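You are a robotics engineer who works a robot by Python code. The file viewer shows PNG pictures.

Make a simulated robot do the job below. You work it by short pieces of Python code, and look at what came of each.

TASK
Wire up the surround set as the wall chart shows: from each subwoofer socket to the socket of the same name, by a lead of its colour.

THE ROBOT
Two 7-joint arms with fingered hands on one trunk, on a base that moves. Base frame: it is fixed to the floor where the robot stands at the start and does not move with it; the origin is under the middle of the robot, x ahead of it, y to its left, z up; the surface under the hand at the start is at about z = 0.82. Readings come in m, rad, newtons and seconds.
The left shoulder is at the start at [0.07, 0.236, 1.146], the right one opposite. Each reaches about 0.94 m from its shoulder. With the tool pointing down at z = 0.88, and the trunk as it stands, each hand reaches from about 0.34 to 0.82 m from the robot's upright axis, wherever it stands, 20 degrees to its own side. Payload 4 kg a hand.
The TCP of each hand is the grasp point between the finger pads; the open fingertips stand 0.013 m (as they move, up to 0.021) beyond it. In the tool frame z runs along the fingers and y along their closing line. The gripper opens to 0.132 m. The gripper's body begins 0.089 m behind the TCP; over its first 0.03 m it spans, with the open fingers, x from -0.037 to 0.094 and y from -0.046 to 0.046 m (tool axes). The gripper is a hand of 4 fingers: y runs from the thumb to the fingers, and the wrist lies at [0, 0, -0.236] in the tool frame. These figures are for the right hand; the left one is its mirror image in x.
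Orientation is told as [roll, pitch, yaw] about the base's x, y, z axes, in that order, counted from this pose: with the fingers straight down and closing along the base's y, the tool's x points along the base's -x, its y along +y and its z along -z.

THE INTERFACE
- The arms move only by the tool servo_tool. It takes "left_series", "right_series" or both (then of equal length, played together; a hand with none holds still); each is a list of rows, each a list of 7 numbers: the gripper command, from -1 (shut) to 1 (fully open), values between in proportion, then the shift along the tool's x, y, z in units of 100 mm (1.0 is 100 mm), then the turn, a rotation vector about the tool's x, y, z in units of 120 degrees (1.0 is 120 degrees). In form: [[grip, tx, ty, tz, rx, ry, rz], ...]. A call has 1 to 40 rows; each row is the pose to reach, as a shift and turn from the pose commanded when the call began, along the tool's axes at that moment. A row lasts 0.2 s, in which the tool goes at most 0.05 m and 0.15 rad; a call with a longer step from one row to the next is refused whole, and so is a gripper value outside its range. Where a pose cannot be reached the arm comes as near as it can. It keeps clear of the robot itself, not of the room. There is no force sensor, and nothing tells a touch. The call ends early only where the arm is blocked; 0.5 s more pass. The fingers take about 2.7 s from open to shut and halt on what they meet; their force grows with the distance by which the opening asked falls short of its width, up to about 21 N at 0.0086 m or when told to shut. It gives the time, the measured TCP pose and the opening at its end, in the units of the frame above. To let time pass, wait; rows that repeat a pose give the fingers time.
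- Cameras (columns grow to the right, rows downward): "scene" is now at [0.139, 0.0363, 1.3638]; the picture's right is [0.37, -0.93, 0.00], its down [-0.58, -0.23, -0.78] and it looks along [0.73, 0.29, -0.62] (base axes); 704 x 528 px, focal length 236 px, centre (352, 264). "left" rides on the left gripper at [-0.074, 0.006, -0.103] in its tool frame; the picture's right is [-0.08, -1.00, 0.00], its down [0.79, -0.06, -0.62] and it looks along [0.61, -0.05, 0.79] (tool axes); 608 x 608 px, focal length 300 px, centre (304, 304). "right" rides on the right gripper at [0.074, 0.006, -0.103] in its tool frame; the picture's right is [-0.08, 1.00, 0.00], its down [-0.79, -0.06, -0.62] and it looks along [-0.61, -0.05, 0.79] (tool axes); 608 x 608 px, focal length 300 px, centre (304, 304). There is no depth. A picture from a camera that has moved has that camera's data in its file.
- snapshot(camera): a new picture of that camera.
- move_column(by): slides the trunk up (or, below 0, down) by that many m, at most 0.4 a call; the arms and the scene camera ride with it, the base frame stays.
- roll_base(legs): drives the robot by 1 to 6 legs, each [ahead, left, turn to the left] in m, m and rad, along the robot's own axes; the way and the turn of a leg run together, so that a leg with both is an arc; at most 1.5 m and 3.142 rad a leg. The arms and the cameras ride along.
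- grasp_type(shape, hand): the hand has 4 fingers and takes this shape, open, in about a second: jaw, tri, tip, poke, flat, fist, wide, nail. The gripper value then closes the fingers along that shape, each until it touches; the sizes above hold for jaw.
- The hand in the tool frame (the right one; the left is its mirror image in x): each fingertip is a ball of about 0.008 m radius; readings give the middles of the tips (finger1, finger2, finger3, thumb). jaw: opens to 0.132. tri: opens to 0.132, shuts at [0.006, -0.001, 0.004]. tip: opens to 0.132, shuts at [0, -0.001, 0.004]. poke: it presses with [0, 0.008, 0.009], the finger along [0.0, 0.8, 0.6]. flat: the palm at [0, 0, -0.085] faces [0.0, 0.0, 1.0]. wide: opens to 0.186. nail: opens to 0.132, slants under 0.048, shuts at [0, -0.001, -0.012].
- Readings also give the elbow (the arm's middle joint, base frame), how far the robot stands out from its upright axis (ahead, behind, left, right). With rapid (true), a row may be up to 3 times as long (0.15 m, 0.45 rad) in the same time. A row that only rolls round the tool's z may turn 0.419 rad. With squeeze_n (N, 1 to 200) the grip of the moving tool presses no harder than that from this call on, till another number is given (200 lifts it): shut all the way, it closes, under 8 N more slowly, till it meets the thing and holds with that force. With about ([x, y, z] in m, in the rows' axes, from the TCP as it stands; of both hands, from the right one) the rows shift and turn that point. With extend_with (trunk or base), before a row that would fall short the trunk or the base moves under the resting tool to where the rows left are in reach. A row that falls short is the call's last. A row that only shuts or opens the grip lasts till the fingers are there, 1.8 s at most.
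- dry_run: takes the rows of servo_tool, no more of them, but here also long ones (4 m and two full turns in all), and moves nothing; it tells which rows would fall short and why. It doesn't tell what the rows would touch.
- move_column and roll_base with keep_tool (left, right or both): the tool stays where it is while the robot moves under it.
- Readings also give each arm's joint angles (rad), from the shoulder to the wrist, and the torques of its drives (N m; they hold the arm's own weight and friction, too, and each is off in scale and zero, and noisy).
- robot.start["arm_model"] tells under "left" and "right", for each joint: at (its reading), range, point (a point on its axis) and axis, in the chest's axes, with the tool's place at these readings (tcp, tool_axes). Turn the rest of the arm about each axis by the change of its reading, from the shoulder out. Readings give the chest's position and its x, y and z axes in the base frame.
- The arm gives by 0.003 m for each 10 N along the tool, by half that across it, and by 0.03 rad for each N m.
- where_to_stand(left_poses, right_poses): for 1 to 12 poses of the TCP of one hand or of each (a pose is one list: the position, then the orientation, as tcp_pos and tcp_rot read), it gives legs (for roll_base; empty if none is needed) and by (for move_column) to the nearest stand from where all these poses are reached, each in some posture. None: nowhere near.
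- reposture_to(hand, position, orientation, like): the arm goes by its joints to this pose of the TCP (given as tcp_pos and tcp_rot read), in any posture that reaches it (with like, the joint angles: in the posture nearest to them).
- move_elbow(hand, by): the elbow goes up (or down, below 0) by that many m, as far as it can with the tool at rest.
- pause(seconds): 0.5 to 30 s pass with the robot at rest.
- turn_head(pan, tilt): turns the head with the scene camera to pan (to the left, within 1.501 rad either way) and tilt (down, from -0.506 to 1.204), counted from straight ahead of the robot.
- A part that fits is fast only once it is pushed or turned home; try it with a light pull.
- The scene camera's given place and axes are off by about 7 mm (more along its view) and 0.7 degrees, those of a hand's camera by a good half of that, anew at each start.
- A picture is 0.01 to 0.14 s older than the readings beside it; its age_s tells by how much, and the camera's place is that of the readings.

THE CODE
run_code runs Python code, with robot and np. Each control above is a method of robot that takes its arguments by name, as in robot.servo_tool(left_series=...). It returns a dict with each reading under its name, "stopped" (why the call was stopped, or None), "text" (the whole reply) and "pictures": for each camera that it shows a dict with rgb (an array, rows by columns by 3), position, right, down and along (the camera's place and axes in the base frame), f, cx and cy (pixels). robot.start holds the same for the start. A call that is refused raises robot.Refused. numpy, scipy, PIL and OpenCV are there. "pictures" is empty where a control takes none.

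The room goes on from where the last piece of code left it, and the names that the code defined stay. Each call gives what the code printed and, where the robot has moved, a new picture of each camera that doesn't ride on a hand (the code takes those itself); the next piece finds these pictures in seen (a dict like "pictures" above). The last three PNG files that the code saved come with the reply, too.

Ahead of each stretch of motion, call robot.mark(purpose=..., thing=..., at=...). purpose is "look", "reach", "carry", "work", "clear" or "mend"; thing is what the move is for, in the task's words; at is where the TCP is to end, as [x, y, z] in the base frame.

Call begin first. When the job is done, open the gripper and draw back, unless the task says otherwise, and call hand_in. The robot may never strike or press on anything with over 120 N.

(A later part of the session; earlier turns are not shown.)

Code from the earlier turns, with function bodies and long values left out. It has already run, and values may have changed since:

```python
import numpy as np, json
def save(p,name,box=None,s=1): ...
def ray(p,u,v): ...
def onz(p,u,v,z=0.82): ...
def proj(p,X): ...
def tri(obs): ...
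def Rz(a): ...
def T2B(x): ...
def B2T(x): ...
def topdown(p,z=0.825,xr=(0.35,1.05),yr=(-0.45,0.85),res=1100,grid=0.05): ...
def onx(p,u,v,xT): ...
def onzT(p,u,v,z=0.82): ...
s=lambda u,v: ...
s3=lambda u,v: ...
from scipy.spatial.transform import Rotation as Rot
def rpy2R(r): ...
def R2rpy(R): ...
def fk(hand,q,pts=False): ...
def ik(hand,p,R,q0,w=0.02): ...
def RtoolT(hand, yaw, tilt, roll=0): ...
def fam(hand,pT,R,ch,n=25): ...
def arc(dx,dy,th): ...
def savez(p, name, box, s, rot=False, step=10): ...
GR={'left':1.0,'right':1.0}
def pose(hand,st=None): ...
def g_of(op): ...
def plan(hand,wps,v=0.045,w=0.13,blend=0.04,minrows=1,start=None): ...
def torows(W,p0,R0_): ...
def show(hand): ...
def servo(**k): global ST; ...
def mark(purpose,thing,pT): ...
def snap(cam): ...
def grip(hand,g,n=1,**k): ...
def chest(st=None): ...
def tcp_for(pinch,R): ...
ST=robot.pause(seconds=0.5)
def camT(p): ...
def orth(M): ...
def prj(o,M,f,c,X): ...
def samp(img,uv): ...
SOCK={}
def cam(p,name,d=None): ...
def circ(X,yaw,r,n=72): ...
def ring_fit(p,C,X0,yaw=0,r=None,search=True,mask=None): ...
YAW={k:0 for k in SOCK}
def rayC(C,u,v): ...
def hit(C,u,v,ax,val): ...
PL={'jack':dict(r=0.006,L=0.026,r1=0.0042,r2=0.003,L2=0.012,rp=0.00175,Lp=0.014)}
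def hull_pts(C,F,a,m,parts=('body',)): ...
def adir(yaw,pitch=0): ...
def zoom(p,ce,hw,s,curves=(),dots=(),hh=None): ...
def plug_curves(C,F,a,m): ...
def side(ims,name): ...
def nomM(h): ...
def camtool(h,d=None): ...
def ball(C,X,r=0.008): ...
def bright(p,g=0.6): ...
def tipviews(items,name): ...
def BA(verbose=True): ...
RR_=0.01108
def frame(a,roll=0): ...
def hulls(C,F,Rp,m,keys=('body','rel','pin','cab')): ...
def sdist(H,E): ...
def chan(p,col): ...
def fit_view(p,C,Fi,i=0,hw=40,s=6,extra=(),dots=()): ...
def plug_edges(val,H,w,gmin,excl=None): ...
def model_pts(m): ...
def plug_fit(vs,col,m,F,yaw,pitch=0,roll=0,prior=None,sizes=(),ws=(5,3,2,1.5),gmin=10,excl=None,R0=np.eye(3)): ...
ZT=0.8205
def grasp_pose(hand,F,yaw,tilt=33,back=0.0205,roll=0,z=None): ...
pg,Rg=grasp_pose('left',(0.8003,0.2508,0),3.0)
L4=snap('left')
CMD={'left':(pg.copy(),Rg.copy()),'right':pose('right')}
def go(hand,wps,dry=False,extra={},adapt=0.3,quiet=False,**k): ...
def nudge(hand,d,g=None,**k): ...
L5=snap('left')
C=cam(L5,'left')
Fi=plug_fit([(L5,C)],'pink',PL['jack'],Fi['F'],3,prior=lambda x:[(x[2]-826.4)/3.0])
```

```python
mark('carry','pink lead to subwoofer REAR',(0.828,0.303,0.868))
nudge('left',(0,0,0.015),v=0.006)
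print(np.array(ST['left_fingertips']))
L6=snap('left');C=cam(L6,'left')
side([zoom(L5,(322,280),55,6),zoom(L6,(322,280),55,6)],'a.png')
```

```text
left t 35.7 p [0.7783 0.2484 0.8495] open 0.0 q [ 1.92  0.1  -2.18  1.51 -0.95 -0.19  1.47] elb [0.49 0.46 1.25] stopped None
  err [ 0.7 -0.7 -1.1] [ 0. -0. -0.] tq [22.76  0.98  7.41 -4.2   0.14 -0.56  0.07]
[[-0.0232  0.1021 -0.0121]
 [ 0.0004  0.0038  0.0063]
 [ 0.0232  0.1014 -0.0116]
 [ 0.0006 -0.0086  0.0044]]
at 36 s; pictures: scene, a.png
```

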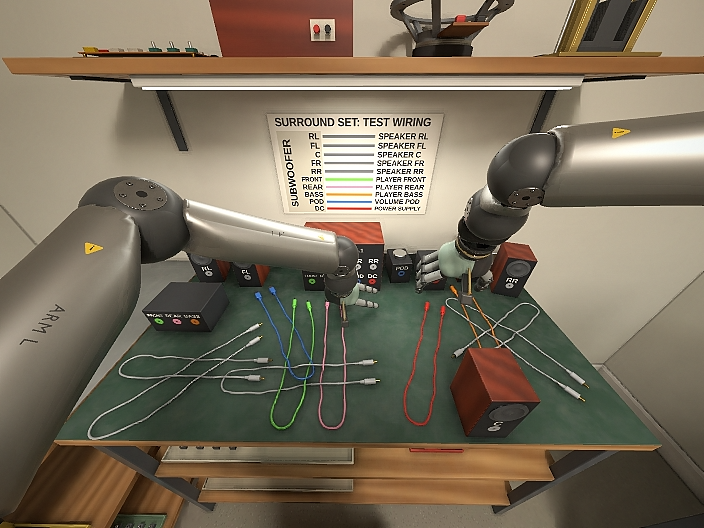

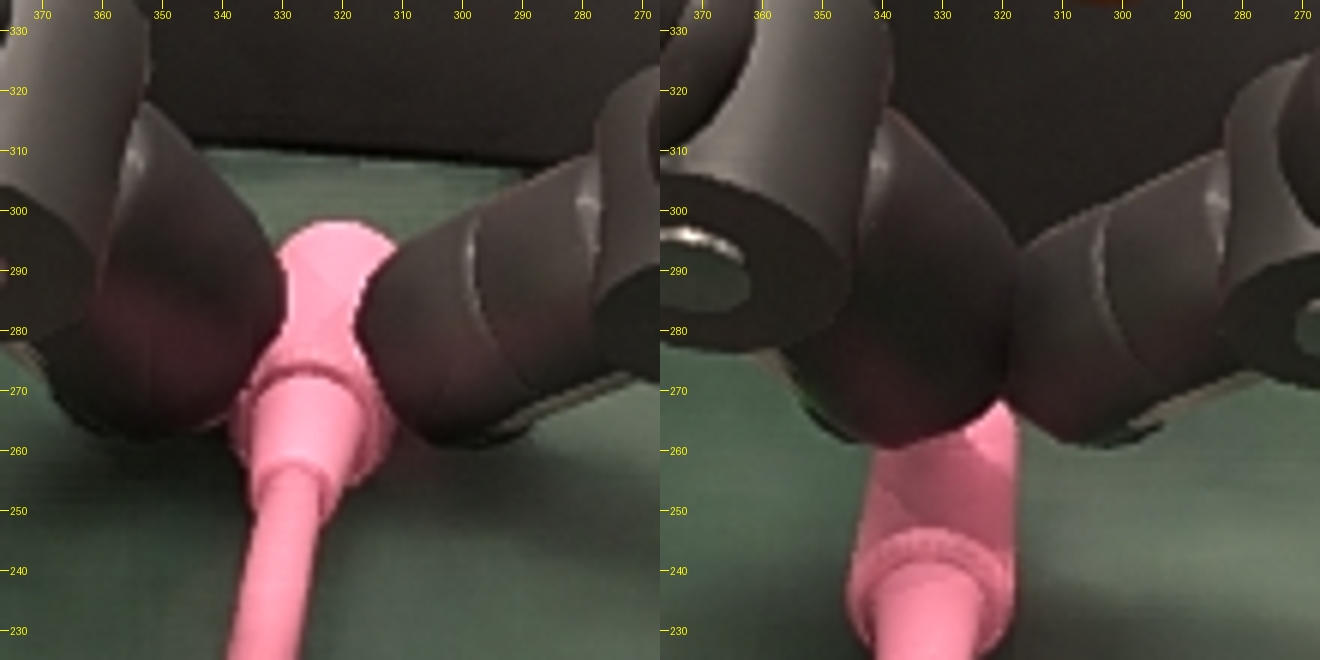

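```python
mark('mend','pink lead, first plug',(0.778,0.25,0.835))
ST=robot.grasp_type(shape='nail',hand='left');GR['left']=1.0
print(ST['left_opening'],np.array(ST['left_fingertips']))
grip('left',g_of(0.024),1)
L7=snap('left');C=cam(L7,'left')
zoom(bright(L7,0.7),(315,290),150,4,hh=110).save('a.png')
```

```text
0.132 [[-0.0232  0.1021 -0.0121]
 [-0.0003  0.0705  0.0066]
 [ 0.0232  0.1014 -0.0116]
 [ 0.0002 -0.0681  0.0064]]
open 0.0227 [[-0.0231  0.0997 -0.0087]
 [ 0.0006  0.0186 -0.0109]
 [ 0.0228  0.0998 -0.0089]
 [ 0.0004 -0.0225 -0.0116]]
at 40 s; pictures: scene, a.png
```

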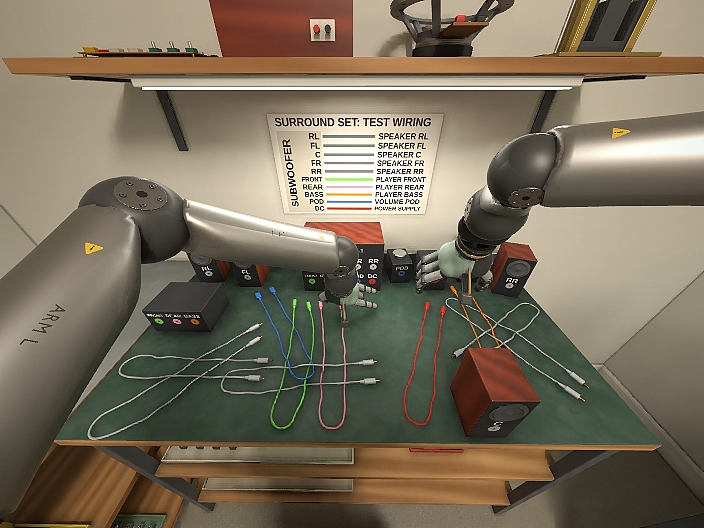

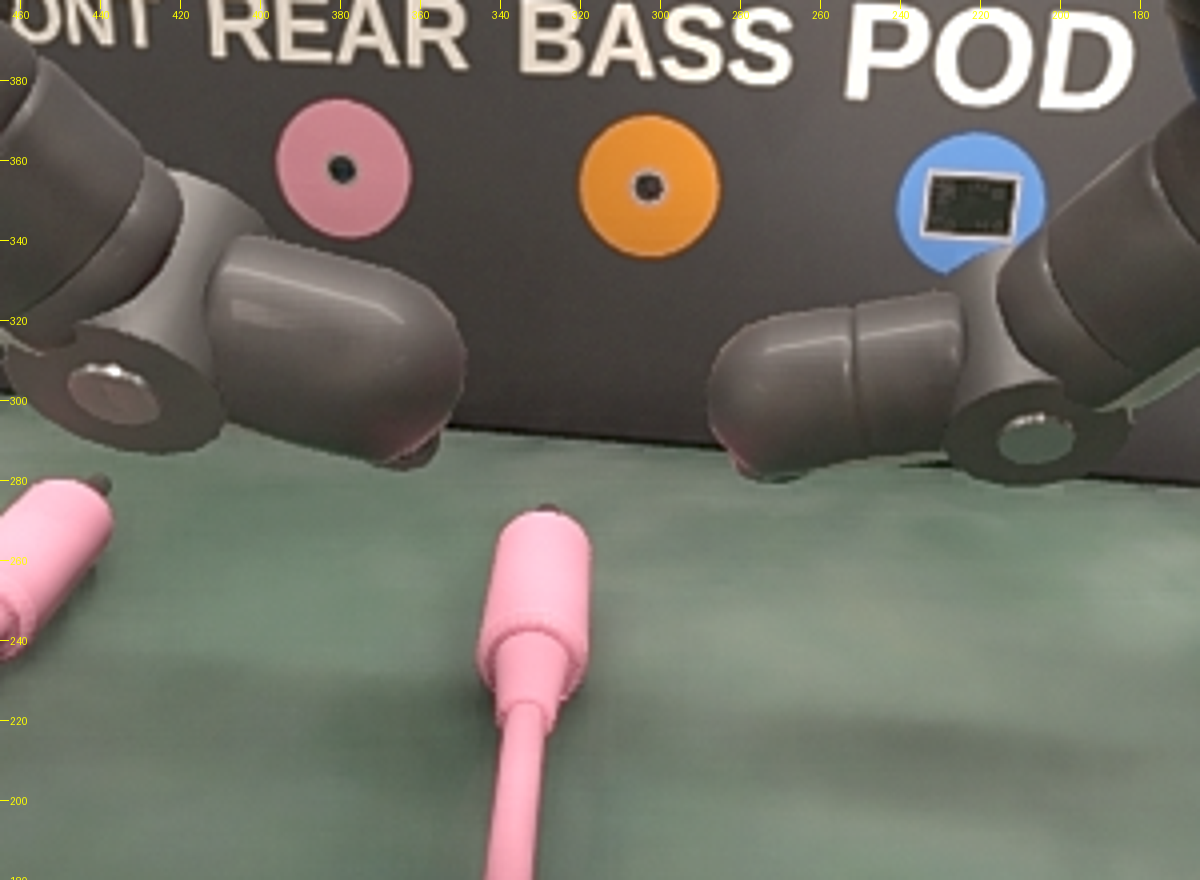

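```python
def chan(p,col):
    I=np.asarray(p['rgb']).astype(float);I=255*(I/255)**0.7;R_,G_,B_=I[...,0],I[...,1],I[...,2]
    return dict(green=G_-0.8*B_,pink=R_-0.45*G_,orange=R_-0.7*B_,red=R_-0.8*G_,blue=B_-0.7*R_,grey=(R_+B_)/2)[col]
ZT=0.8215
def table_fit(p,h,col,m,uv=None,F=None,yaw=0,hw=45,s=7,**k):
    C=cam(p,h);zc=ZT+(m['h']/2 if 'w' in m else m['r'])
    if uv is not None: F=hit(C,*uv,2,zc)
    Fi=plug_fit([(p,C)],col,m,F,yaw,prior=lambda x:[(x[2]-zc*1000)/0.5,x[4]/0.5,x[5]/0.5],ws=(6,4,3,2,1.5),**k)
    print(col,Fi['x'].round(1),Fi['n'],Fi['N']);Fi['im']=fit_view(p,C,Fi,0,hw,s);return Fi
Fi=table_fit(L7,'left','pink',PL['jack'],uv=(329,262),yaw=0);Fi['im'].save('b.png')
PIN=np.array([0.0003,-0.002,-0.0112])
def grasp_pose(hand,F,yaw,tilt=18,back=0.021,roll=4,skew=7,z=None):
    s=1 if hand=='right' else -1
    R=RtoolT(hand,yaw+s*skew,tilt,s*roll);P=np.array(F)-adir(yaw)*back;P[2]=ZT+0.0095 if z is None else z
    return tcp_for(P,R),R
pg,Rg=grasp_pose('left',Fi['F'],Fi['x'][3])
print(pg,pg+np.array(ST['left_fingertips'])@Rg.T)
go('left',[(pg+[0,0,0.014],Rg),(pg,Rg)],v=0.008,w=0.07,blend=0.008,adapt=0)
print(np.array(ST['left_fingertips']))
L8=snap('left');Fi=table_fit(L8,'left','pink',PL['jack'],F=Fi['F'],yaw=Fi['x'][3],hw=90,s=5);Fi['im'].save('a.png')
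```

```text
pink [797.1 259.7 827.2   8.2  -0.   -0. ] 119 124
[0.7796 0.254  0.8204] [[0.7569 0.1542 0.8285]
 [0.7771 0.2362 0.8322]
 [0.8005 0.156  0.8429]
 [0.7759 0.2772 0.83  ]]
left t 41.5 p [0.78   0.2534 0.8196] open 0.024 q [ 1.84  0.12 -2.16  1.29 -0.92  0.13  1.26] elb [0.5  0.47 1.22] stopped None
  err [ 0.5 -0.6 -0.8] [ 0.08 -0.15  0.11] tq [23.08 -0.1   7.03 -4.1   0.41 -0.3   0.07]
[[-0.0225  0.0981 -0.0088]
 [ 0.0001  0.0202 -0.0115]
 [ 0.0224  0.1029 -0.012 ]
 [ 0.     -0.0215 -0.0137]]
pink [795.9 258.5 826.9   8.2  -0.1   0. ] 131 148
at 42 s; pictures: scene, b.png, a.png
```

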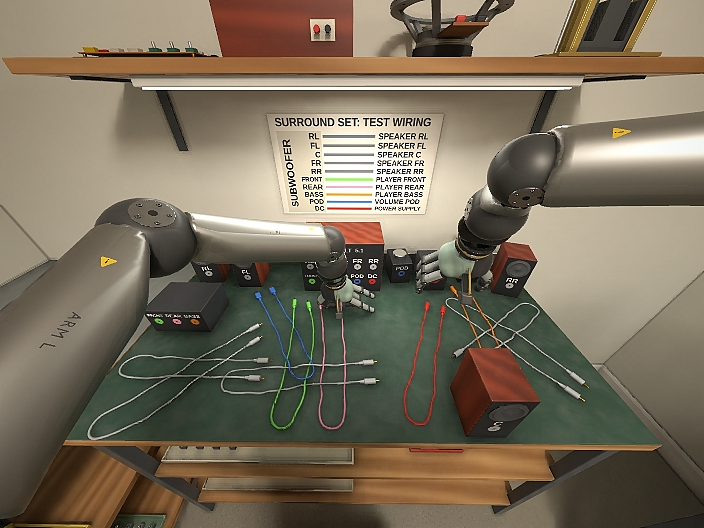

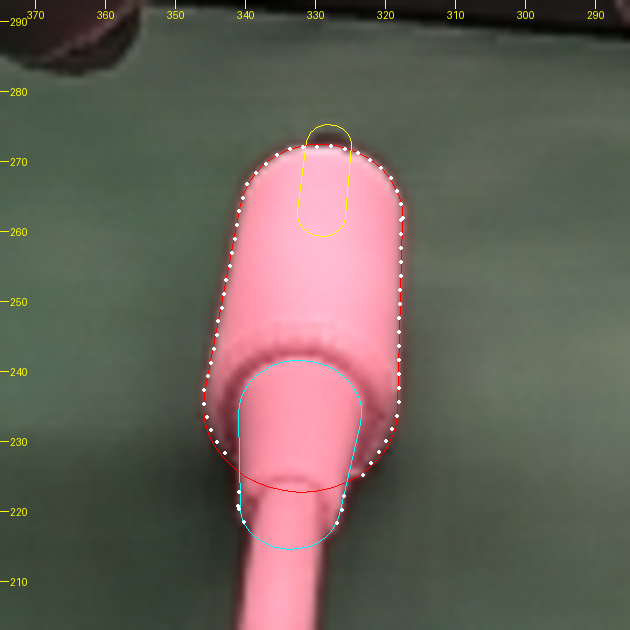

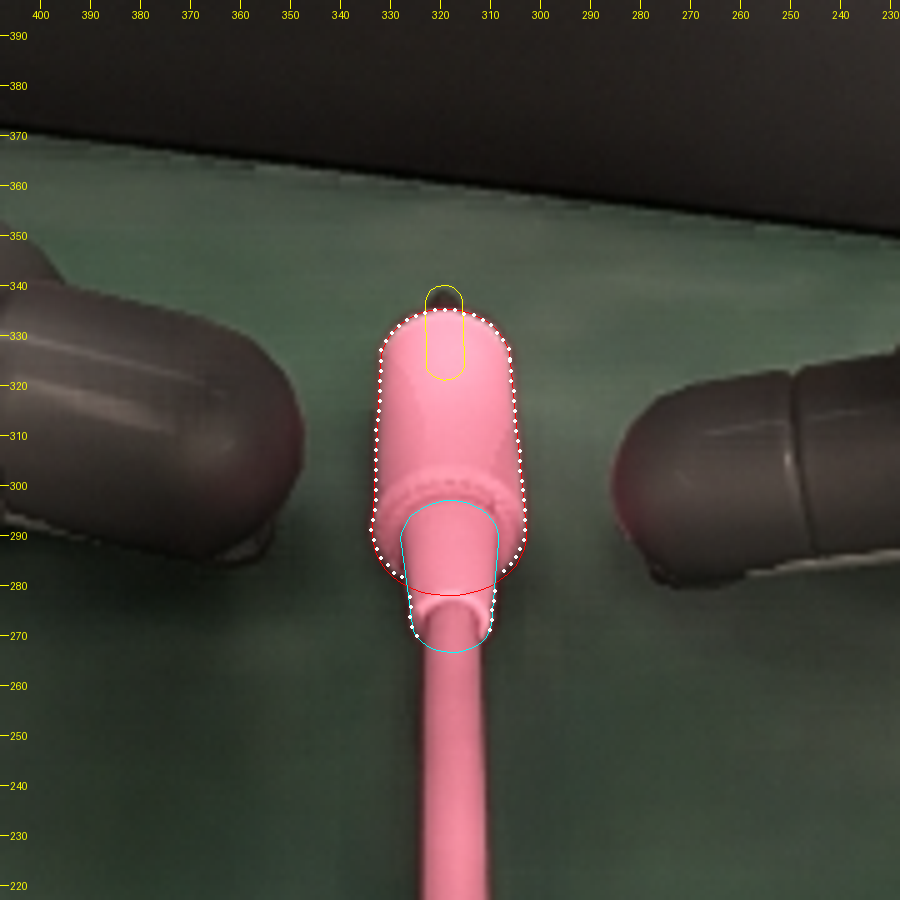

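```python
def rows(hand,W,**k):
    servo(**{hand+'_series':torows(W,*CMD[hand])},**k);CMD[hand]=W[-1][:2]
    p,R=pose(hand);print('t',ST['time'],'err',((p-CMD[hand][0])*1000).round(1),np.degrees(Rot.from_matrix(R@CMD[hand][1].T).as_rotvec()).round(2),'open',ST[hand+'_opening'],np.array(ST[hand+'_fingertips'])[[1,3]].ravel(),'tq',np.array(ST[hand+'_joint torques']))
    if ST['stopped']: CMD[hand]=(p,R)
p,R=CMD['left'];p=p-[0,0,0.001]
rows('left',[(p,R,GR['left']),(p,R,-1),(p,R,-1)],squeeze_n=5)
L9=snap('left')
rows('left',[(p+[0,0,0.006],R,-1),(p+[0,0,0.013],R,-1),(p+[0,0,0.02],R,-1)])
L10=snap('left')
side([zoom(bright(L9,.8),(318,300),55,6),zoom(bright(L10,.8),(318,300),55,6)],'a.png')
```

```text
t 43.2 err [-0.3 -0.7 -0.3] [ 0.14 -0.2   0.07] open 0.0071 [-0.0004  0.0088 -0.0109  0.0005 -0.0154 -0.0131] tq [23.03  1.43  7.02 -3.55  0.19 -0.32  0.02]
t 44.3 err [ 0.6 -0.9 -0.4] [ 0.08 -0.15  0.11] open 0.0062 [-0.0004  0.0088 -0.0109  0.0005 -0.0154 -0.0131] tq [24.22  0.75  7.11 -4.34  0.31 -0.19  0.02]
at 44 s; pictures: scene, a.png
```

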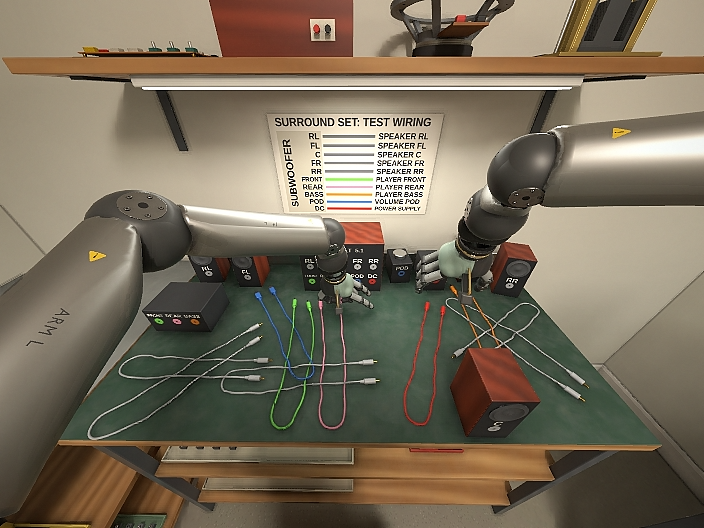

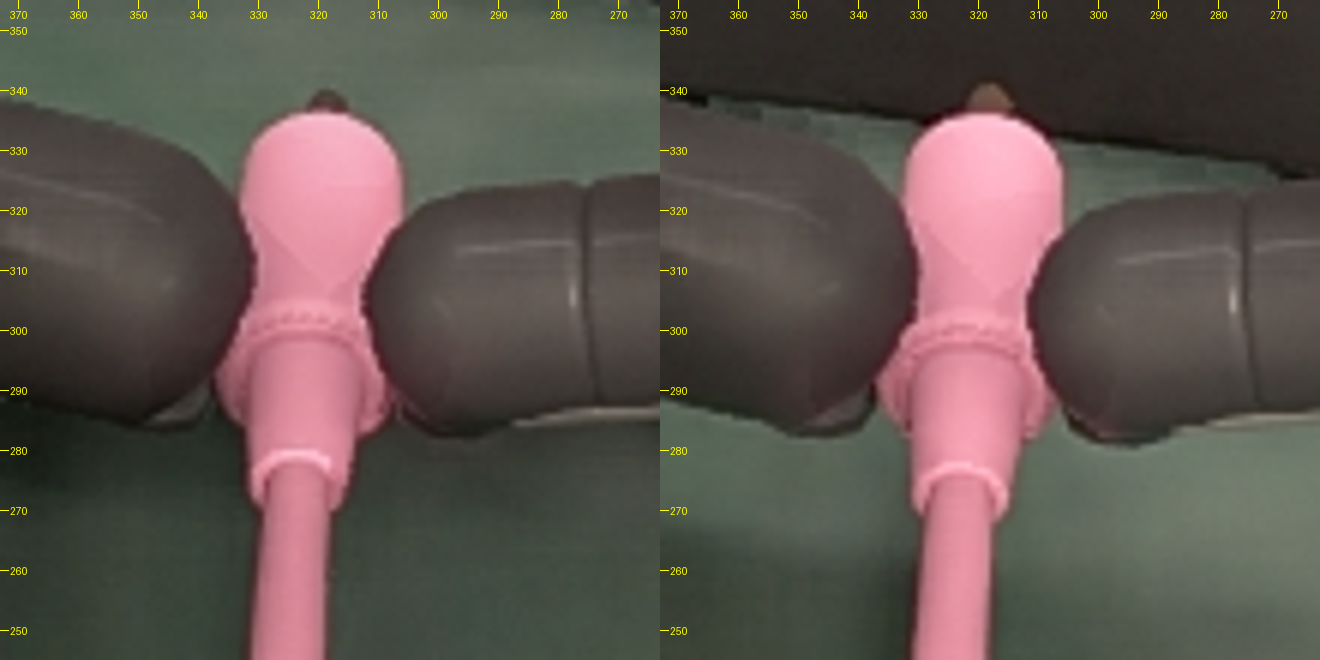

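```python
def handH(h): return RtoolT(h,0,0).T
def inhand(h,p,col,m,x0=None,st=None,hw=50,s=7,ws=(6,4,3,2,1.5),pr=None,**k):
    """plug pose in the hand frame (forward,left,up about the TCP)"""
    st=st or ST;H=handH(h);o,M,f,c=camtool(h);C=(H.T@o,M@H,f,c);tips=np.array(st[h+'_fingertips'])[[1,3]]@H
    ce=prj(*C,tips);rad=np.array([0.0086,0.0094])*f/((tips-C[0])@C[1][2])
    excl=lambda Q:(np.linalg.norm(Q[:,None]-ce[None],axis=2)<rad+1).any(1)
    mid=tips.mean(0)
    if x0 is None: x0=np.r_[(mid+adir(0,-18)*0.021-[0,0,0.003])*1000,0,-18,0]
    def prior(x):
        a=adir(x[3],x[4]);d=mid*1000-x[:3];b=-d@a;perp=d+a*b
        return [(b-21)/6.0,np.linalg.norm(perp)/8.0]+(pr(x) if pr else [])
    Fi=plug_fit([(p,C)],col,m,x0[:3]/1000,x0[3],x0[4],x0[5],prior=prior,excl=excl,ws=ws,**k)
    a=Fi['R'][:,0];d=mid-Fi['F'];b=-d@a
    print('inhand',Fi['x'].round(1),'back %.1f'%(b*1000),'tips off',(Fi['R'].T@(d+a*b)*1000).round(1)[1:],Fi['n'],Fi['N'],'sd',Fi['sd'][:5].round(2))
    Fi['im']=fit_view(p,C,Fi,0,hw,s);Fi['Ft']=H@Fi['F'];Fi['Rt']=H@Fi['R'];return Fi
x0=np.r_[(np.array([0.0003,-0.003,-0.012])@handH('left')+adir(5,-18)*0.021-[0,0,0.003])*1000,5,-18,0]
H9=inhand('left',L9,'pink',PL['jack'],x0);H10=inhand('left',L10,'pink',PL['jack'],H9['x'])
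L11=snap('left');H11=inhand('left',L11,'pink',PL['jack'],H10['x'])
side([H9['im'],H11['im']],'a.png')
```

```text
inhand [ 18.4   3.8   3.1   4.4 -19.1   0. ] back 20.2 tips off [0.9 2.4] 75 78 sd [0.76 0.11 0.71 0.15 0.92]
inhand [ 19.3   3.8   2.3   4.2 -16.    0. ] back 21.2 tips off [0.9 4. ] 75 84 sd [0.57 0.09 0.53 0.13 0.78]
inhand [ 19.3   3.8   2.4   4.2 -16.1   0. ] back 21.1 tips off [0.9 3.9] 75 84 sd [0.58 0.09 0.53 0.13 0.8 ]
at 44 s; pictures: a.png
```

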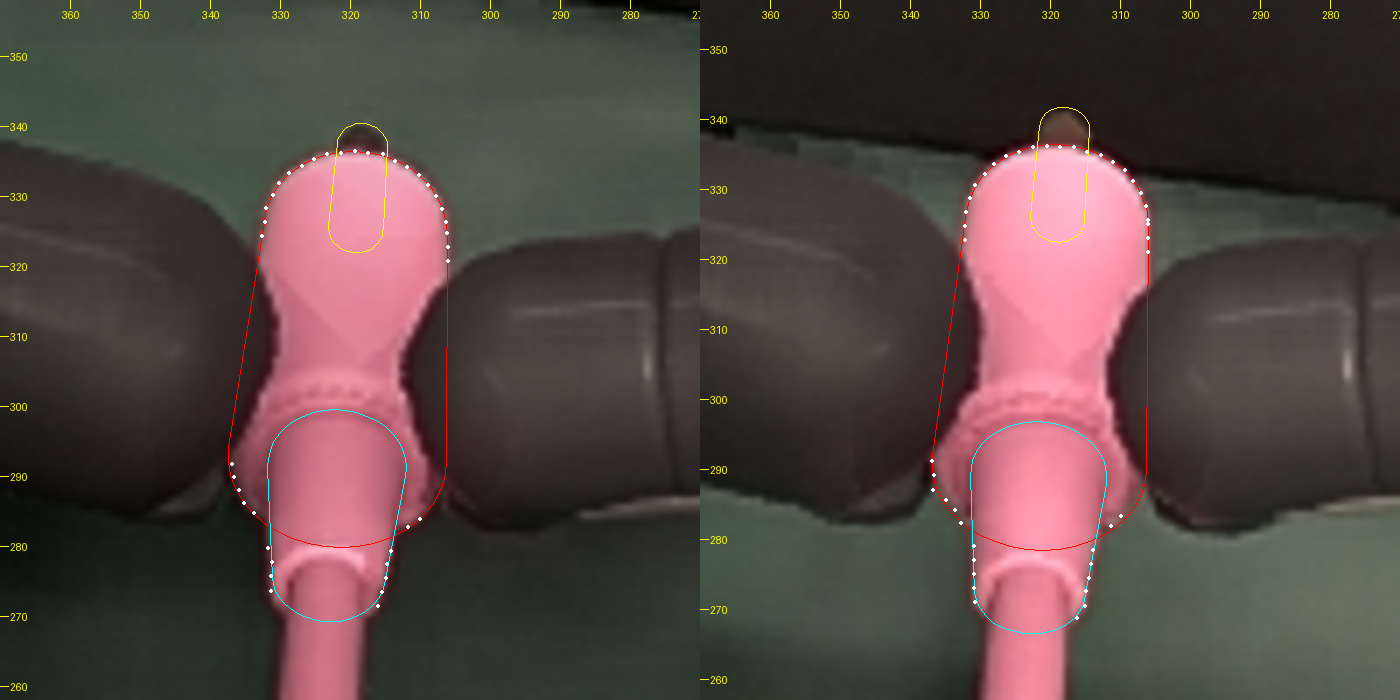

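```python
pt,Rt=CMD['left'];print('plug z when on table',(pt-[0,0,0.02]+Rt@H9['Ft']), Rt@H9['Rt'][:,0])
def ins_pose(Hh,S,yaw,tipgap,roll=0,dy=0,dp=0):
    Rw=frame(adir(yaw+dy,dp),roll);R=Rw@Hh['Rt'].T
    tip=np.array(S)-adir(yaw)*tipgap
    return tip-Rw[:,0]*Hh['m']['Lp']-R@Hh['Ft'],R
def clearance(h,Hh,S,yaw,**k):
    p,R=ins_pose(Hh,S,yaw,-Hh['m']['Lp'],**k);T=p+np.array(ST[h+'_fingertips'])@R.T
    return ((np.array(S)-T)@adir(yaw)-0.008).round(4),(T[:,2]-0.008-ZT).round(4)
OPT=dict(roll=-6,dy=-2.0)
print(clearance('left',H11,SOCK['sREAR'],0,**OPT))
p1,R1_=ins_pose(H11,SOCK['sREAR'],0,0.007,**OPT)
go('left',[(p1-[0.018,0.008,0.002],R1_),(p1,R1_)],v=0.015,blend=0.015)
def look(h,col,m,name,Hh,hw=60,s=7,**k):
    """in-hand plug and socket, both in the hand camera; returns the fits and the offset tip->hole in socket axes"""
    p=snap(h);Hn=inhand(h,p,col,m,Hh['x'],**k);C=cam(p,h);o,M,f,c=camtool(h);Rw=C[1].T@M;pw=C[0]-Rw@o
    Fw=pw+Rw@Hn['Ft'];Rp=Rw@Hn['Rt'];HH=hulls(C,Fw,Rp,m);tips=pw+np.array(ST[h+'_fingertips'])[[1,3]]@Rw.T
    mask=lambda E:(sdist(HH['body'],E)>2)&(sdist(HH['pin'],E)>2)
    G=ring_fit(p,C,SOCK[name],YAW[name],search=5,mask=mask);a=adir(YAW[name]);Sx=frame(a)
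    tip=Fw+Rp[:,0]*m['Lp'];X=G['X'];oo,d=rayC(C,*G['uv']);Xp=oo+d*((SOCK[name]-oo)@a)/(d@a)
    print('ring',X,'share %.2f'%G['share'],'| tip->hole by size',(Sx.T@(X-tip)*1000).round(1),'by plane',(Sx.T@(Xp-tip)*1000).round(1),'plug yaw/pitch',np.degrees([np.arctan2(Rp[1,0],Rp[0,0])-np.radians(YAW[name]),np.arcsin(Rp[2,0])]).round(1))
    cv_=[(np.r_[HH[k][0],HH[k][0][:1]],c_) for k,c_ in dict(body=(255,0,0),rel=(0,255,255),pin=(255,255,0)).items()]
    rr=prj(*C,circ(X,YAW[name],RR_));cv_.append((np.r_[rr,rr[:1]],(0,255,0)))
    ce=prj(*C,Fw)[0];side([zoom(p,ce,hw-5,s-1,cv_,[(e,(255,255,255)) for k in Hn['Es'][0] for e in Hn['Es'][0][k][::2]]),zoom(bright(p,0.8),ce,hw-5,s-1)],'a.png')
    Hn.update(pic=p,X=X,Xp=Xp,tip=tip,Rp=Rp,Fw=Fw,G=G,pw=pw,Rw=Rw);return Hn
Hh=look('left','pink',PL['jack'],'sREAR',H11)
savez(Hh['pic'],'l.png',(0,0,608,608),1.5,True,50)
```

```text
plug z when on table [0.796  0.2588 0.8278] [ 0.9956  0.0903 -0.0256]
(array([ 0.0424,  0.0144, -0.0026,  0.0116]), array([0.0348, 0.039 , 0.0435, 0.0393]))
left t 46.1 p [0.8124 0.3025 0.8551] open 0.0058 q [ 1.9   0.19 -2.21  1.19 -0.88  0.32  1.02] elb [0.49 0.5  1.24] stopped None
  err [-0.5  1.4 -2.4] [-0.11 -0.17  0.23] tq [24.96 -0.11  6.84 -4.86  0.54 -0.28  0.09]
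inhand [ 18.5   3.8   3.2   4.4 -16.9   0. ] back 20.2 tips off [1.  3.1] 79 84 sd [0.66 0.1  0.61 0.14 0.89]
ring [0.8511 0.3032 0.8651] share 0.81 | tip->hole by size [ 8.  -1.   0.7] by plane [ 8.  -1.   0.8] plug yaw/pitch [-1.6 -0.7]
at 46 s; pictures: scene, a.png, l.png
```

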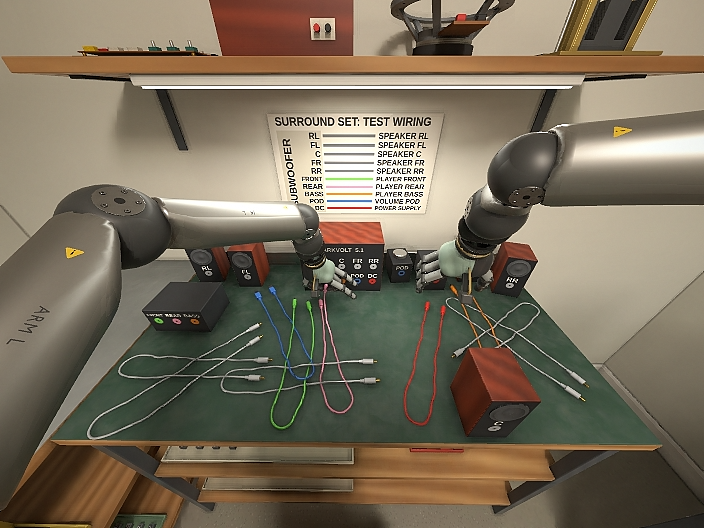

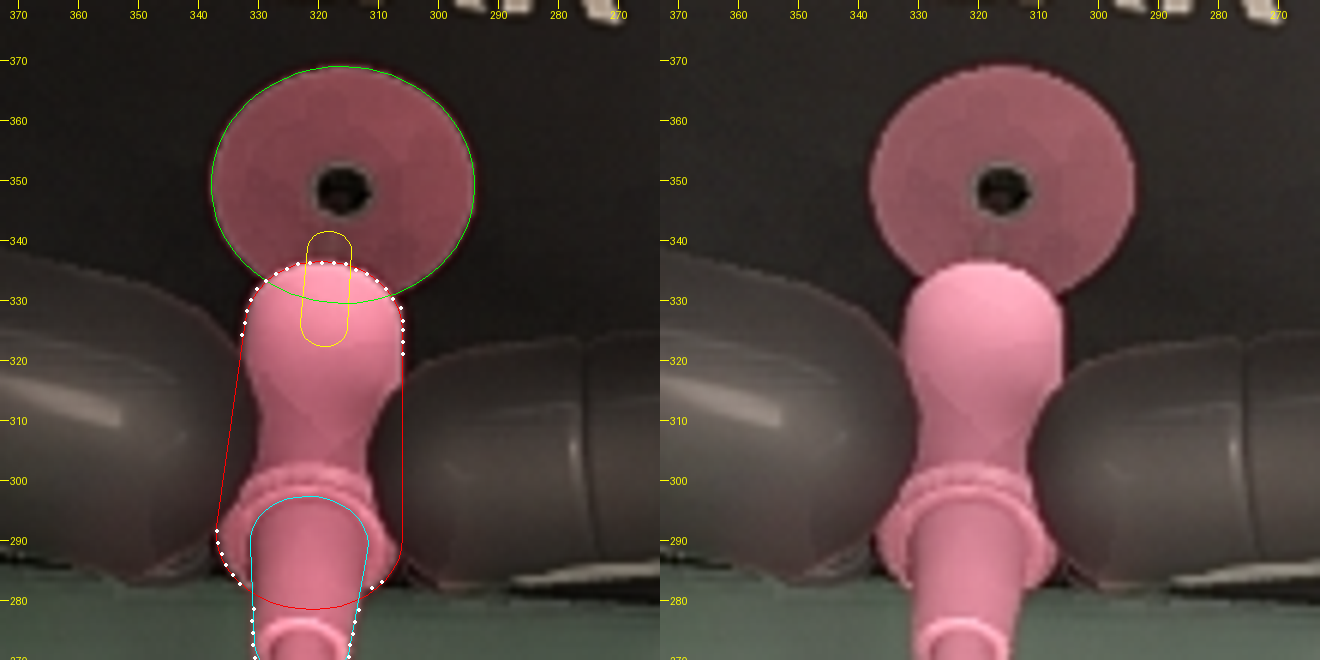

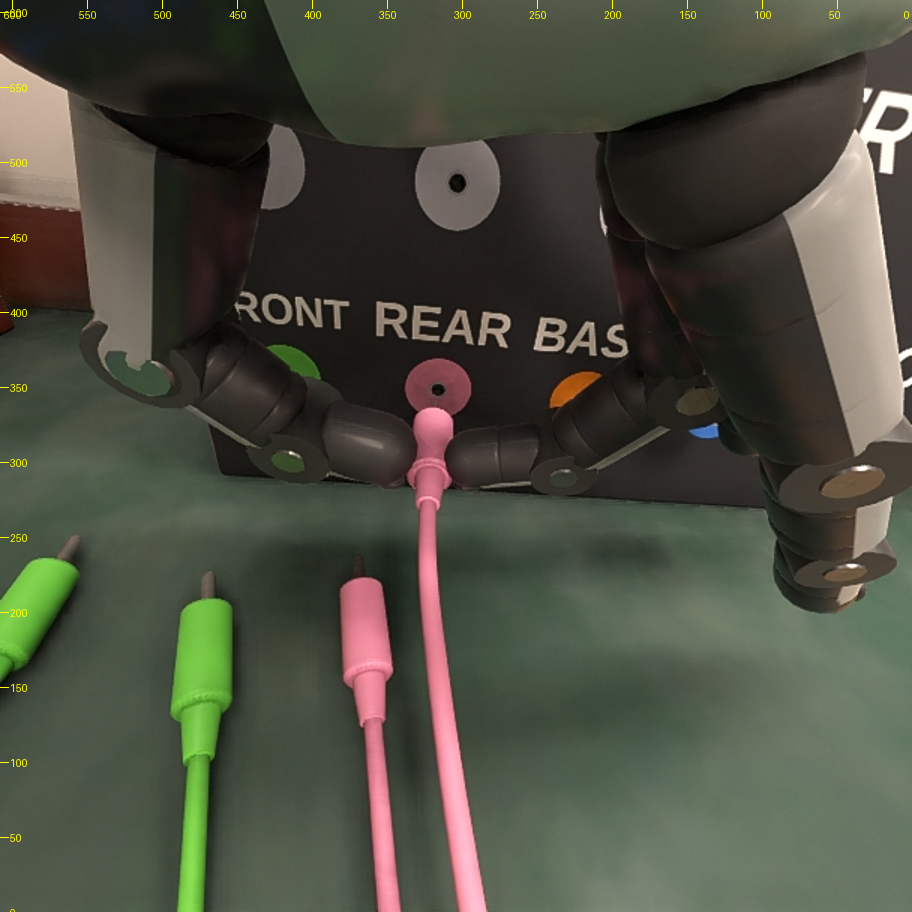

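```python
print(np.array(ST['left_fingertips']))
for dy in (0,-2,-4): print(dy,clearance('left',Hh,SOCK['sREAR'],0,roll=-6,dy=dy))
C=camtool('left');print(prj(*C,np.array(ST['left_fingertips'])))
```

```text
[[-0.0226  0.0897 -0.0029]
 [-0.0004  0.0088 -0.0109]
 [ 0.0229  0.0903 -0.0035]
 [ 0.0005 -0.0154 -0.0131]]
0 (array([ 0.038 ,  0.0132, -0.0052,  0.0112]), array([0.0306, 0.0382, 0.0447, 0.0385]))
-2 (array([ 0.0411,  0.0135, -0.002 ,  0.0107]), array([0.0306, 0.0382, 0.0447, 0.0385]))
-4 (array([0.0442, 0.0139, 0.0013, 0.0102]), array([0.0306, 0.0382, 0.0447, 0.0385]))
[[ 66.2351 224.2008]
 [292.4669 301.2014]
 [106.6861 322.0193]
 [354.5995 310.0854]]
at 46 s; pictures: none, as the robot has not moved
```

```python
def slide(h,yaw,steps,g=None,about=None,**k):
    """steps: (along,left,up in mm[,yaw deg about the given point]) from the commanded pose"""
    p,R=CMD[h];Sx=frame(adir(yaw));W=[]
    for s_ in steps:
        d=Sx@np.array(s_[:3],float)/1000;Q=Rz(np.radians(s_[3])) if len(s_)>3 else np.eye(3);c_=p if about is None else about
        W.append((c_+Q@(p-c_)+d,Q@R,GR[h] if g is None else g))
    rows(h,W,**k)
mark('work','pink plug into subwoofer REAR',CMD['left'][0]+[0.021,-0.001,0.001])
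slide('left',0,[(2,-1,0.75),(5,-1,0.75),(8,-1,0.75),(10,-1,0.75),(12,-1,0.75)])
Hh=look('left','pink',PL['jack'],'sREAR',Hh)
```

```text
t 47.6 err [-1.4 -0.4 -0.4] [-0.08 -0.12  0.16] open 0.0057 [-0.0004  0.0088 -0.0109  0.0005 -0.0154 -0.0131] tq [26.71  0.68  6.64 -5.3   0.87 -0.53  0.03]
inhand [ 16.4   3.6   3.4   4.4 -11.3   0. ] back 17.7 tips off [0.9 5.3] 92 102 sd [0.44 0.08 0.4  0.14 0.76]
ring [0.8502 0.3038 0.8645] share 0.71 | tip->hole by size [-1.4 -0.1 -0.9] by plane [-0.6 -0.1 -1.4] plug yaw/pitch [-1.   4.8]
at 48 s; pictures: scene, a.png
```

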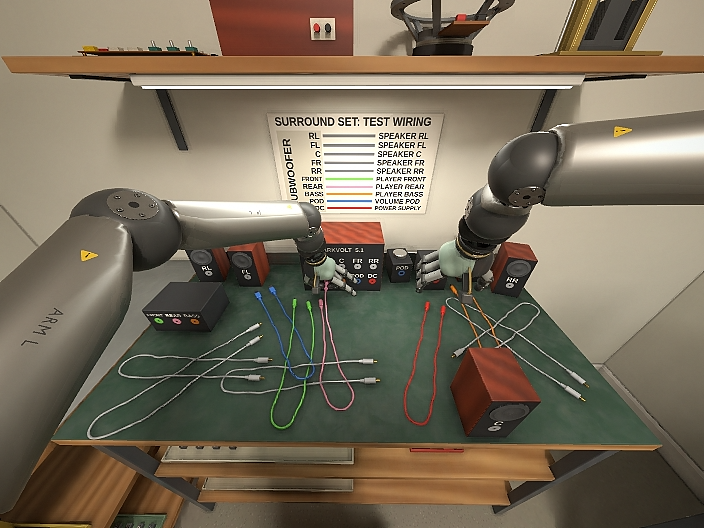

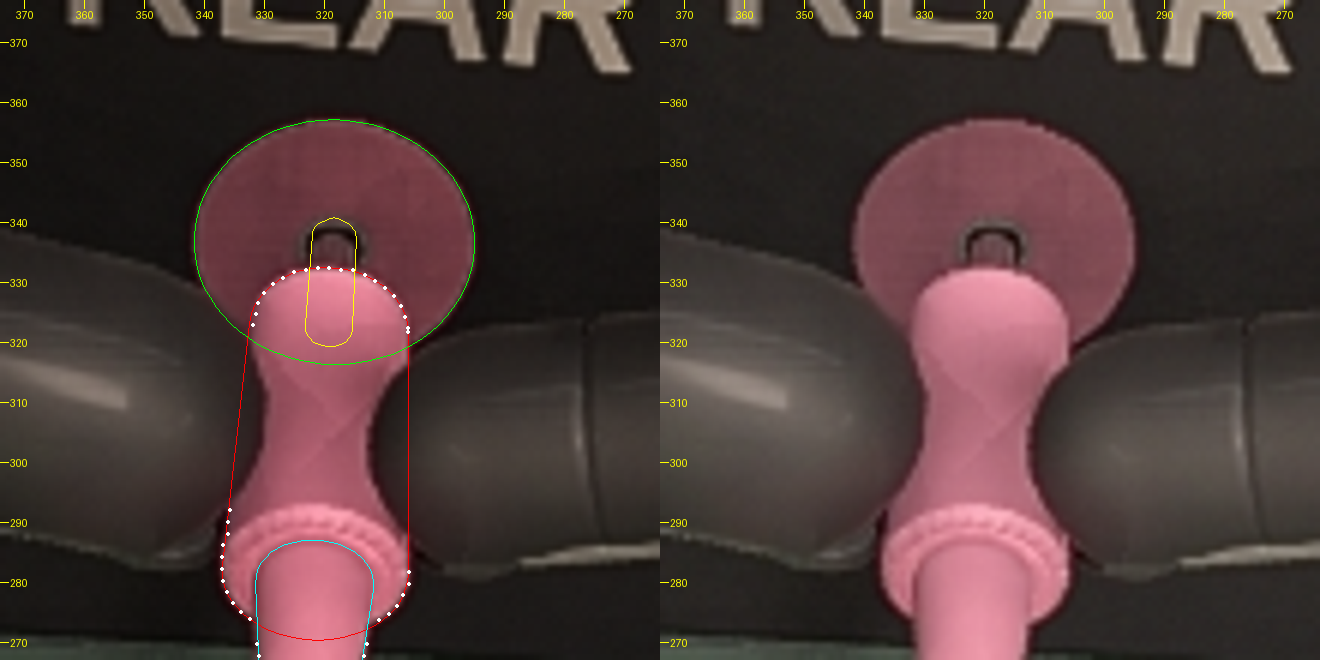

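```python
slide('left',0,[(0,0,0),(0,0,0)],squeeze_n=14)
Hh=look('left','pink',PL['jack'],'sREAR',Hh)
print(np.array(ST['left_fingertips']))
```

```text
t 48.4 err [-1.3 -0.2 -0.1] [-0.08 -0.12  0.28] open 0.0047 [-0.0004  0.0088 -0.0109  0.0005 -0.0154 -0.0131] tq [26.18  0.18  6.99 -5.26  1.09 -0.44  0.01]
inhand [ 17.    3.6   2.4   3.8 -10.7   0. ] back 18.4 tips off [0.8 6.3] 95 103 sd [0.47 0.08 0.43 0.14 0.83]
ring [0.8502 0.3039 0.8644] share 0.69 | tip->hole by size [-2.2 -0.1 -0.7] by plane [-1.4 -0.1 -1.2] plug yaw/pitch [-1.4  5.4]
[[-0.0233  0.0805  0.0028]
 [-0.0004  0.0088 -0.0109]
 [ 0.0228  0.0807  0.0027]
 [ 0.0005 -0.0154 -0.0131]]
at 48 s; pictures: scene, a.png
```

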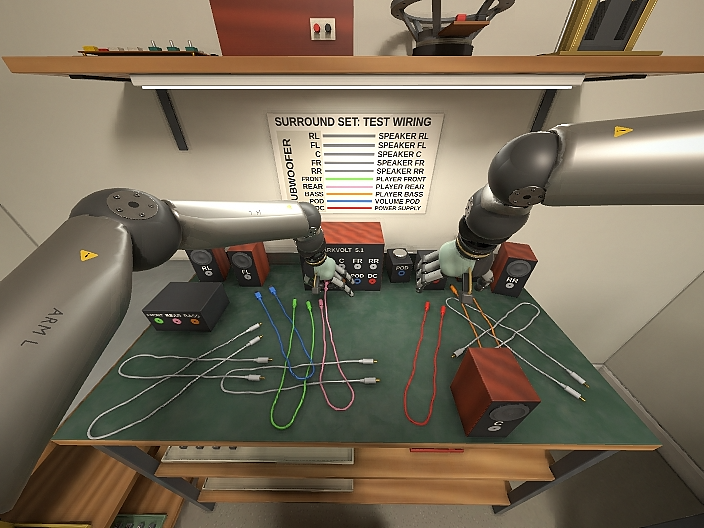

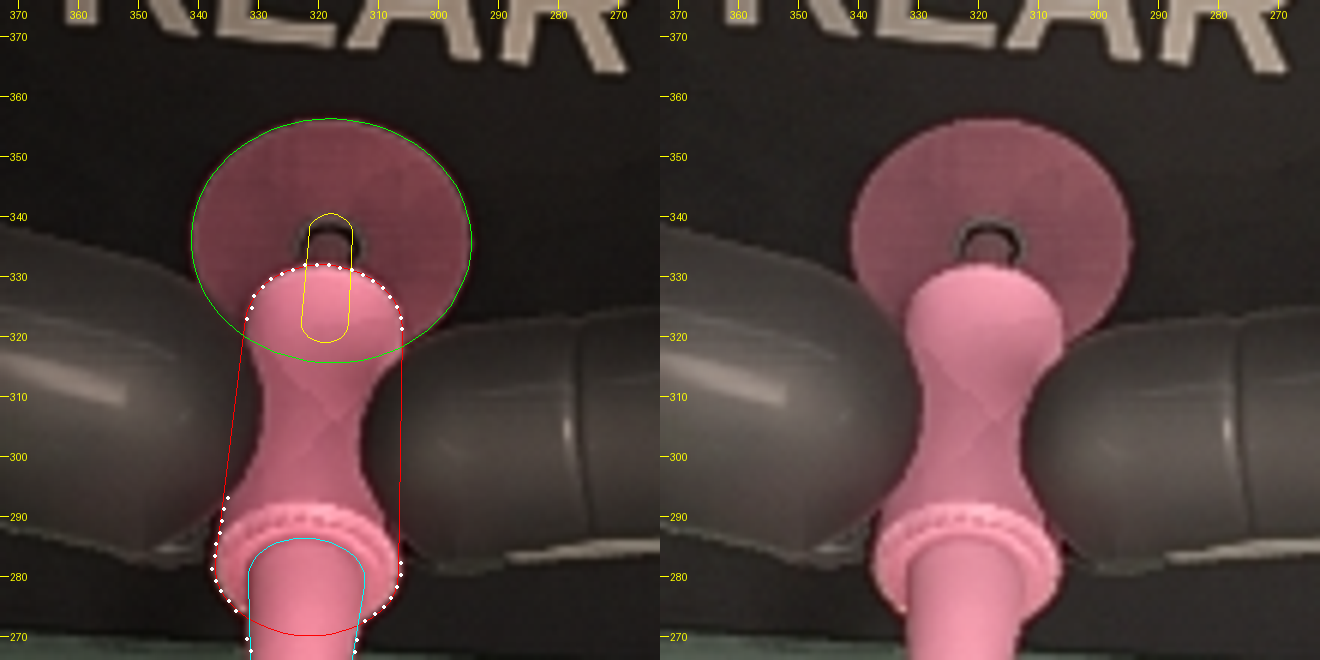

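```python
slide('left',0,[(0,0,1),(1,0,2),(2.5,0,2),(4,0,2)])
Hh=look('left','pink',PL['jack'],'sREAR',Hh)
print(np.array(ST['left_fingertips']))
```

```text
t 49.4 err [-1.4  0.4 -0.5] [-0.17  0.12  0.19] open 0.0034 [ 0.0001  0.0079 -0.0092  0.     -0.015  -0.0124] tq [26.48 -0.22  7.06 -6.43  1.71 -0.89 -0.05]
inhand [ 15.2   3.4   2.3   2.2 -14.    0. ] back 16.7 tips off [0.7 4.6] 88 91 sd [0.47 0.08 0.44 0.15 0.75]
ring [0.8503 0.3035 0.8657] share 0.58 | tip->hole by size [-2.  -0.1 -1.3] by plane [-1.3 -0.1 -1.7] plug yaw/pitch [-3.3  2.4]
[[-0.0228  0.077   0.0037]
 [ 0.0001  0.0079 -0.0092]
 [ 0.0225  0.077   0.0035]
 [ 0.     -0.015  -0.0124]]
at 50 s; pictures: scene, a.png
```

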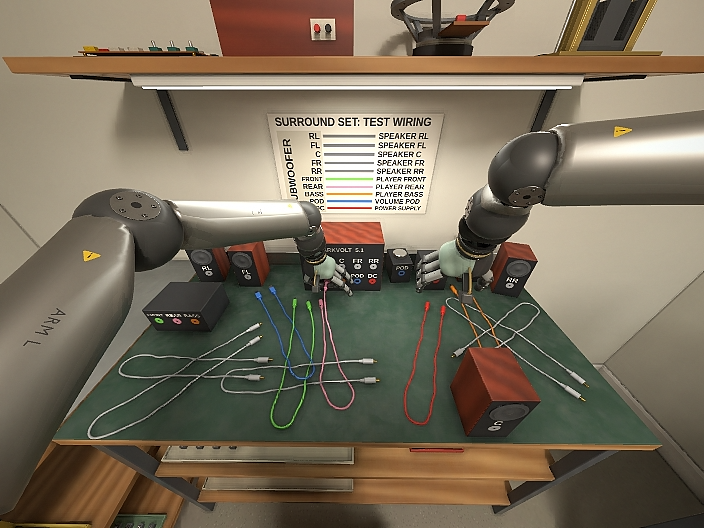

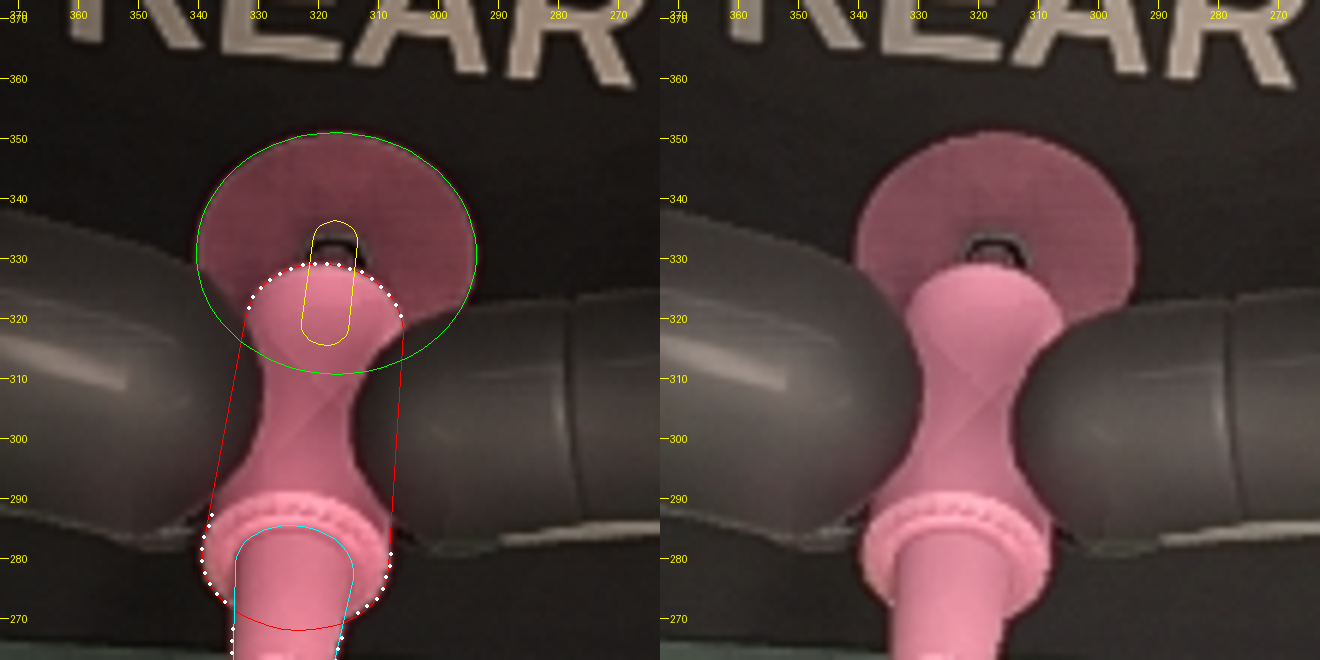

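```python
def force(h,tq,tq0,st=None):
    st=st or ST;q=np.array(st[h+'_joint angles']);c,Rch=chest(st);p0,_=fk(h,q)
    J=np.array([(fk(h,q+1e-4*e)[0]-p0)/1e-4 for e in np.eye(7)]);w=np.array([.3,.3,.5,.6,2,2.5,2.5])
    return (Rch@np.linalg.lstsq(J*w[:,None],(np.array(tq)-tq0)*w,rcond=None)[0]).round(1)
tq0=np.array([24.96,-0.11,6.84,-4.86,0.54,-0.28,0.09])
print(force('left',[26.71,0.68,6.64,-5.3,0.87,-0.53,0.03],tq0),force('left',[26.18,0.18,6.99,-5.26,1.09,-0.44,0.01],tq0),force('left',ST['left_joint torques'],tq0))
T=Hh['pw']+np.array(ST['left_fingertips'])@Hh['Rw'].T;print((T-Hh['X'])*1000)
for r_,L_ in [(0.00585,0.0265),(0.006,0.0265),(0.006,0.027),(0.006,0.026)]:
    m=dict(PL['jack'],r=r_,L=L_);Hn=inhand('left',Hh['pic'],'pink',m,Hh['x']);F=Hh['pw']+Hh['Rw']@Hn['Ft'];a=Hh['Rw']@Hn['Rt'][:,0];d=(Hh['X'][0]-F[0])/a[0]
    print(r_,L_,'front to face',d*1000,'axis at face',((F+a*d-Hh['X'])*1000).round(1),np.degrees(np.arcsin(a[2])))
zoom(bright(Hh['pic'],0.6),(320,305),42,12).save('a.png')
```

```text
[ 1.2 -0.1  1.2] [ 1.4 -1.   0.6] [ 4.5 -2.  -0. ]
[[-53.4944 -76.9261  -8.5238]
 [-28.4125  -8.5324   4.079 ]
 [-10.2245 -79.9947   4.5311]
 [-27.1582  14.536    5.0459]]
inhand [ 15.2   3.4   2.2   2.1 -13.9   0. ] back 16.8 tips off [0.7 4.7] 88 91 sd [0.47 0.08 0.45 0.15 0.75]
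0.00585 0.0265 front to face 10.943523298626975 axis at face [0.  0.2 1.2] 2.4147187827038317
inhand [ 16.5   3.6   0.7   2.  -13.3   0. ] back 18.3 tips off [0.6 6. ] 83 90 sd [0.47 0.09 0.45 0.17 0.79]
0.006 0.0265 front to face 9.29209162920276 axis at face [0.  0.2 0.1] 3.099130781369152
inhand [ 16.9   3.6   0.2   2.1 -14.3   0. ] back 18.9 tips off [0.5 6.1] 80 89 sd [0.49 0.09 0.46 0.17 0.78]
0.006 0.027 front to face 8.807845142567155 axis at face [ 0.   0.2 -0.4] 2.0598196406709284
inhand [ 16.1   3.5   1.2   1.9 -12.2   0. ] back 17.7 tips off [0.6 6. ] 84 90 sd [0.47 0.09 0.43 0.18 0.82]
0.006 0.026 front to face 9.810901462499304 axis at face [0.  0.2 0.7] 4.196801772485975
at 50 s; pictures: a.png
```

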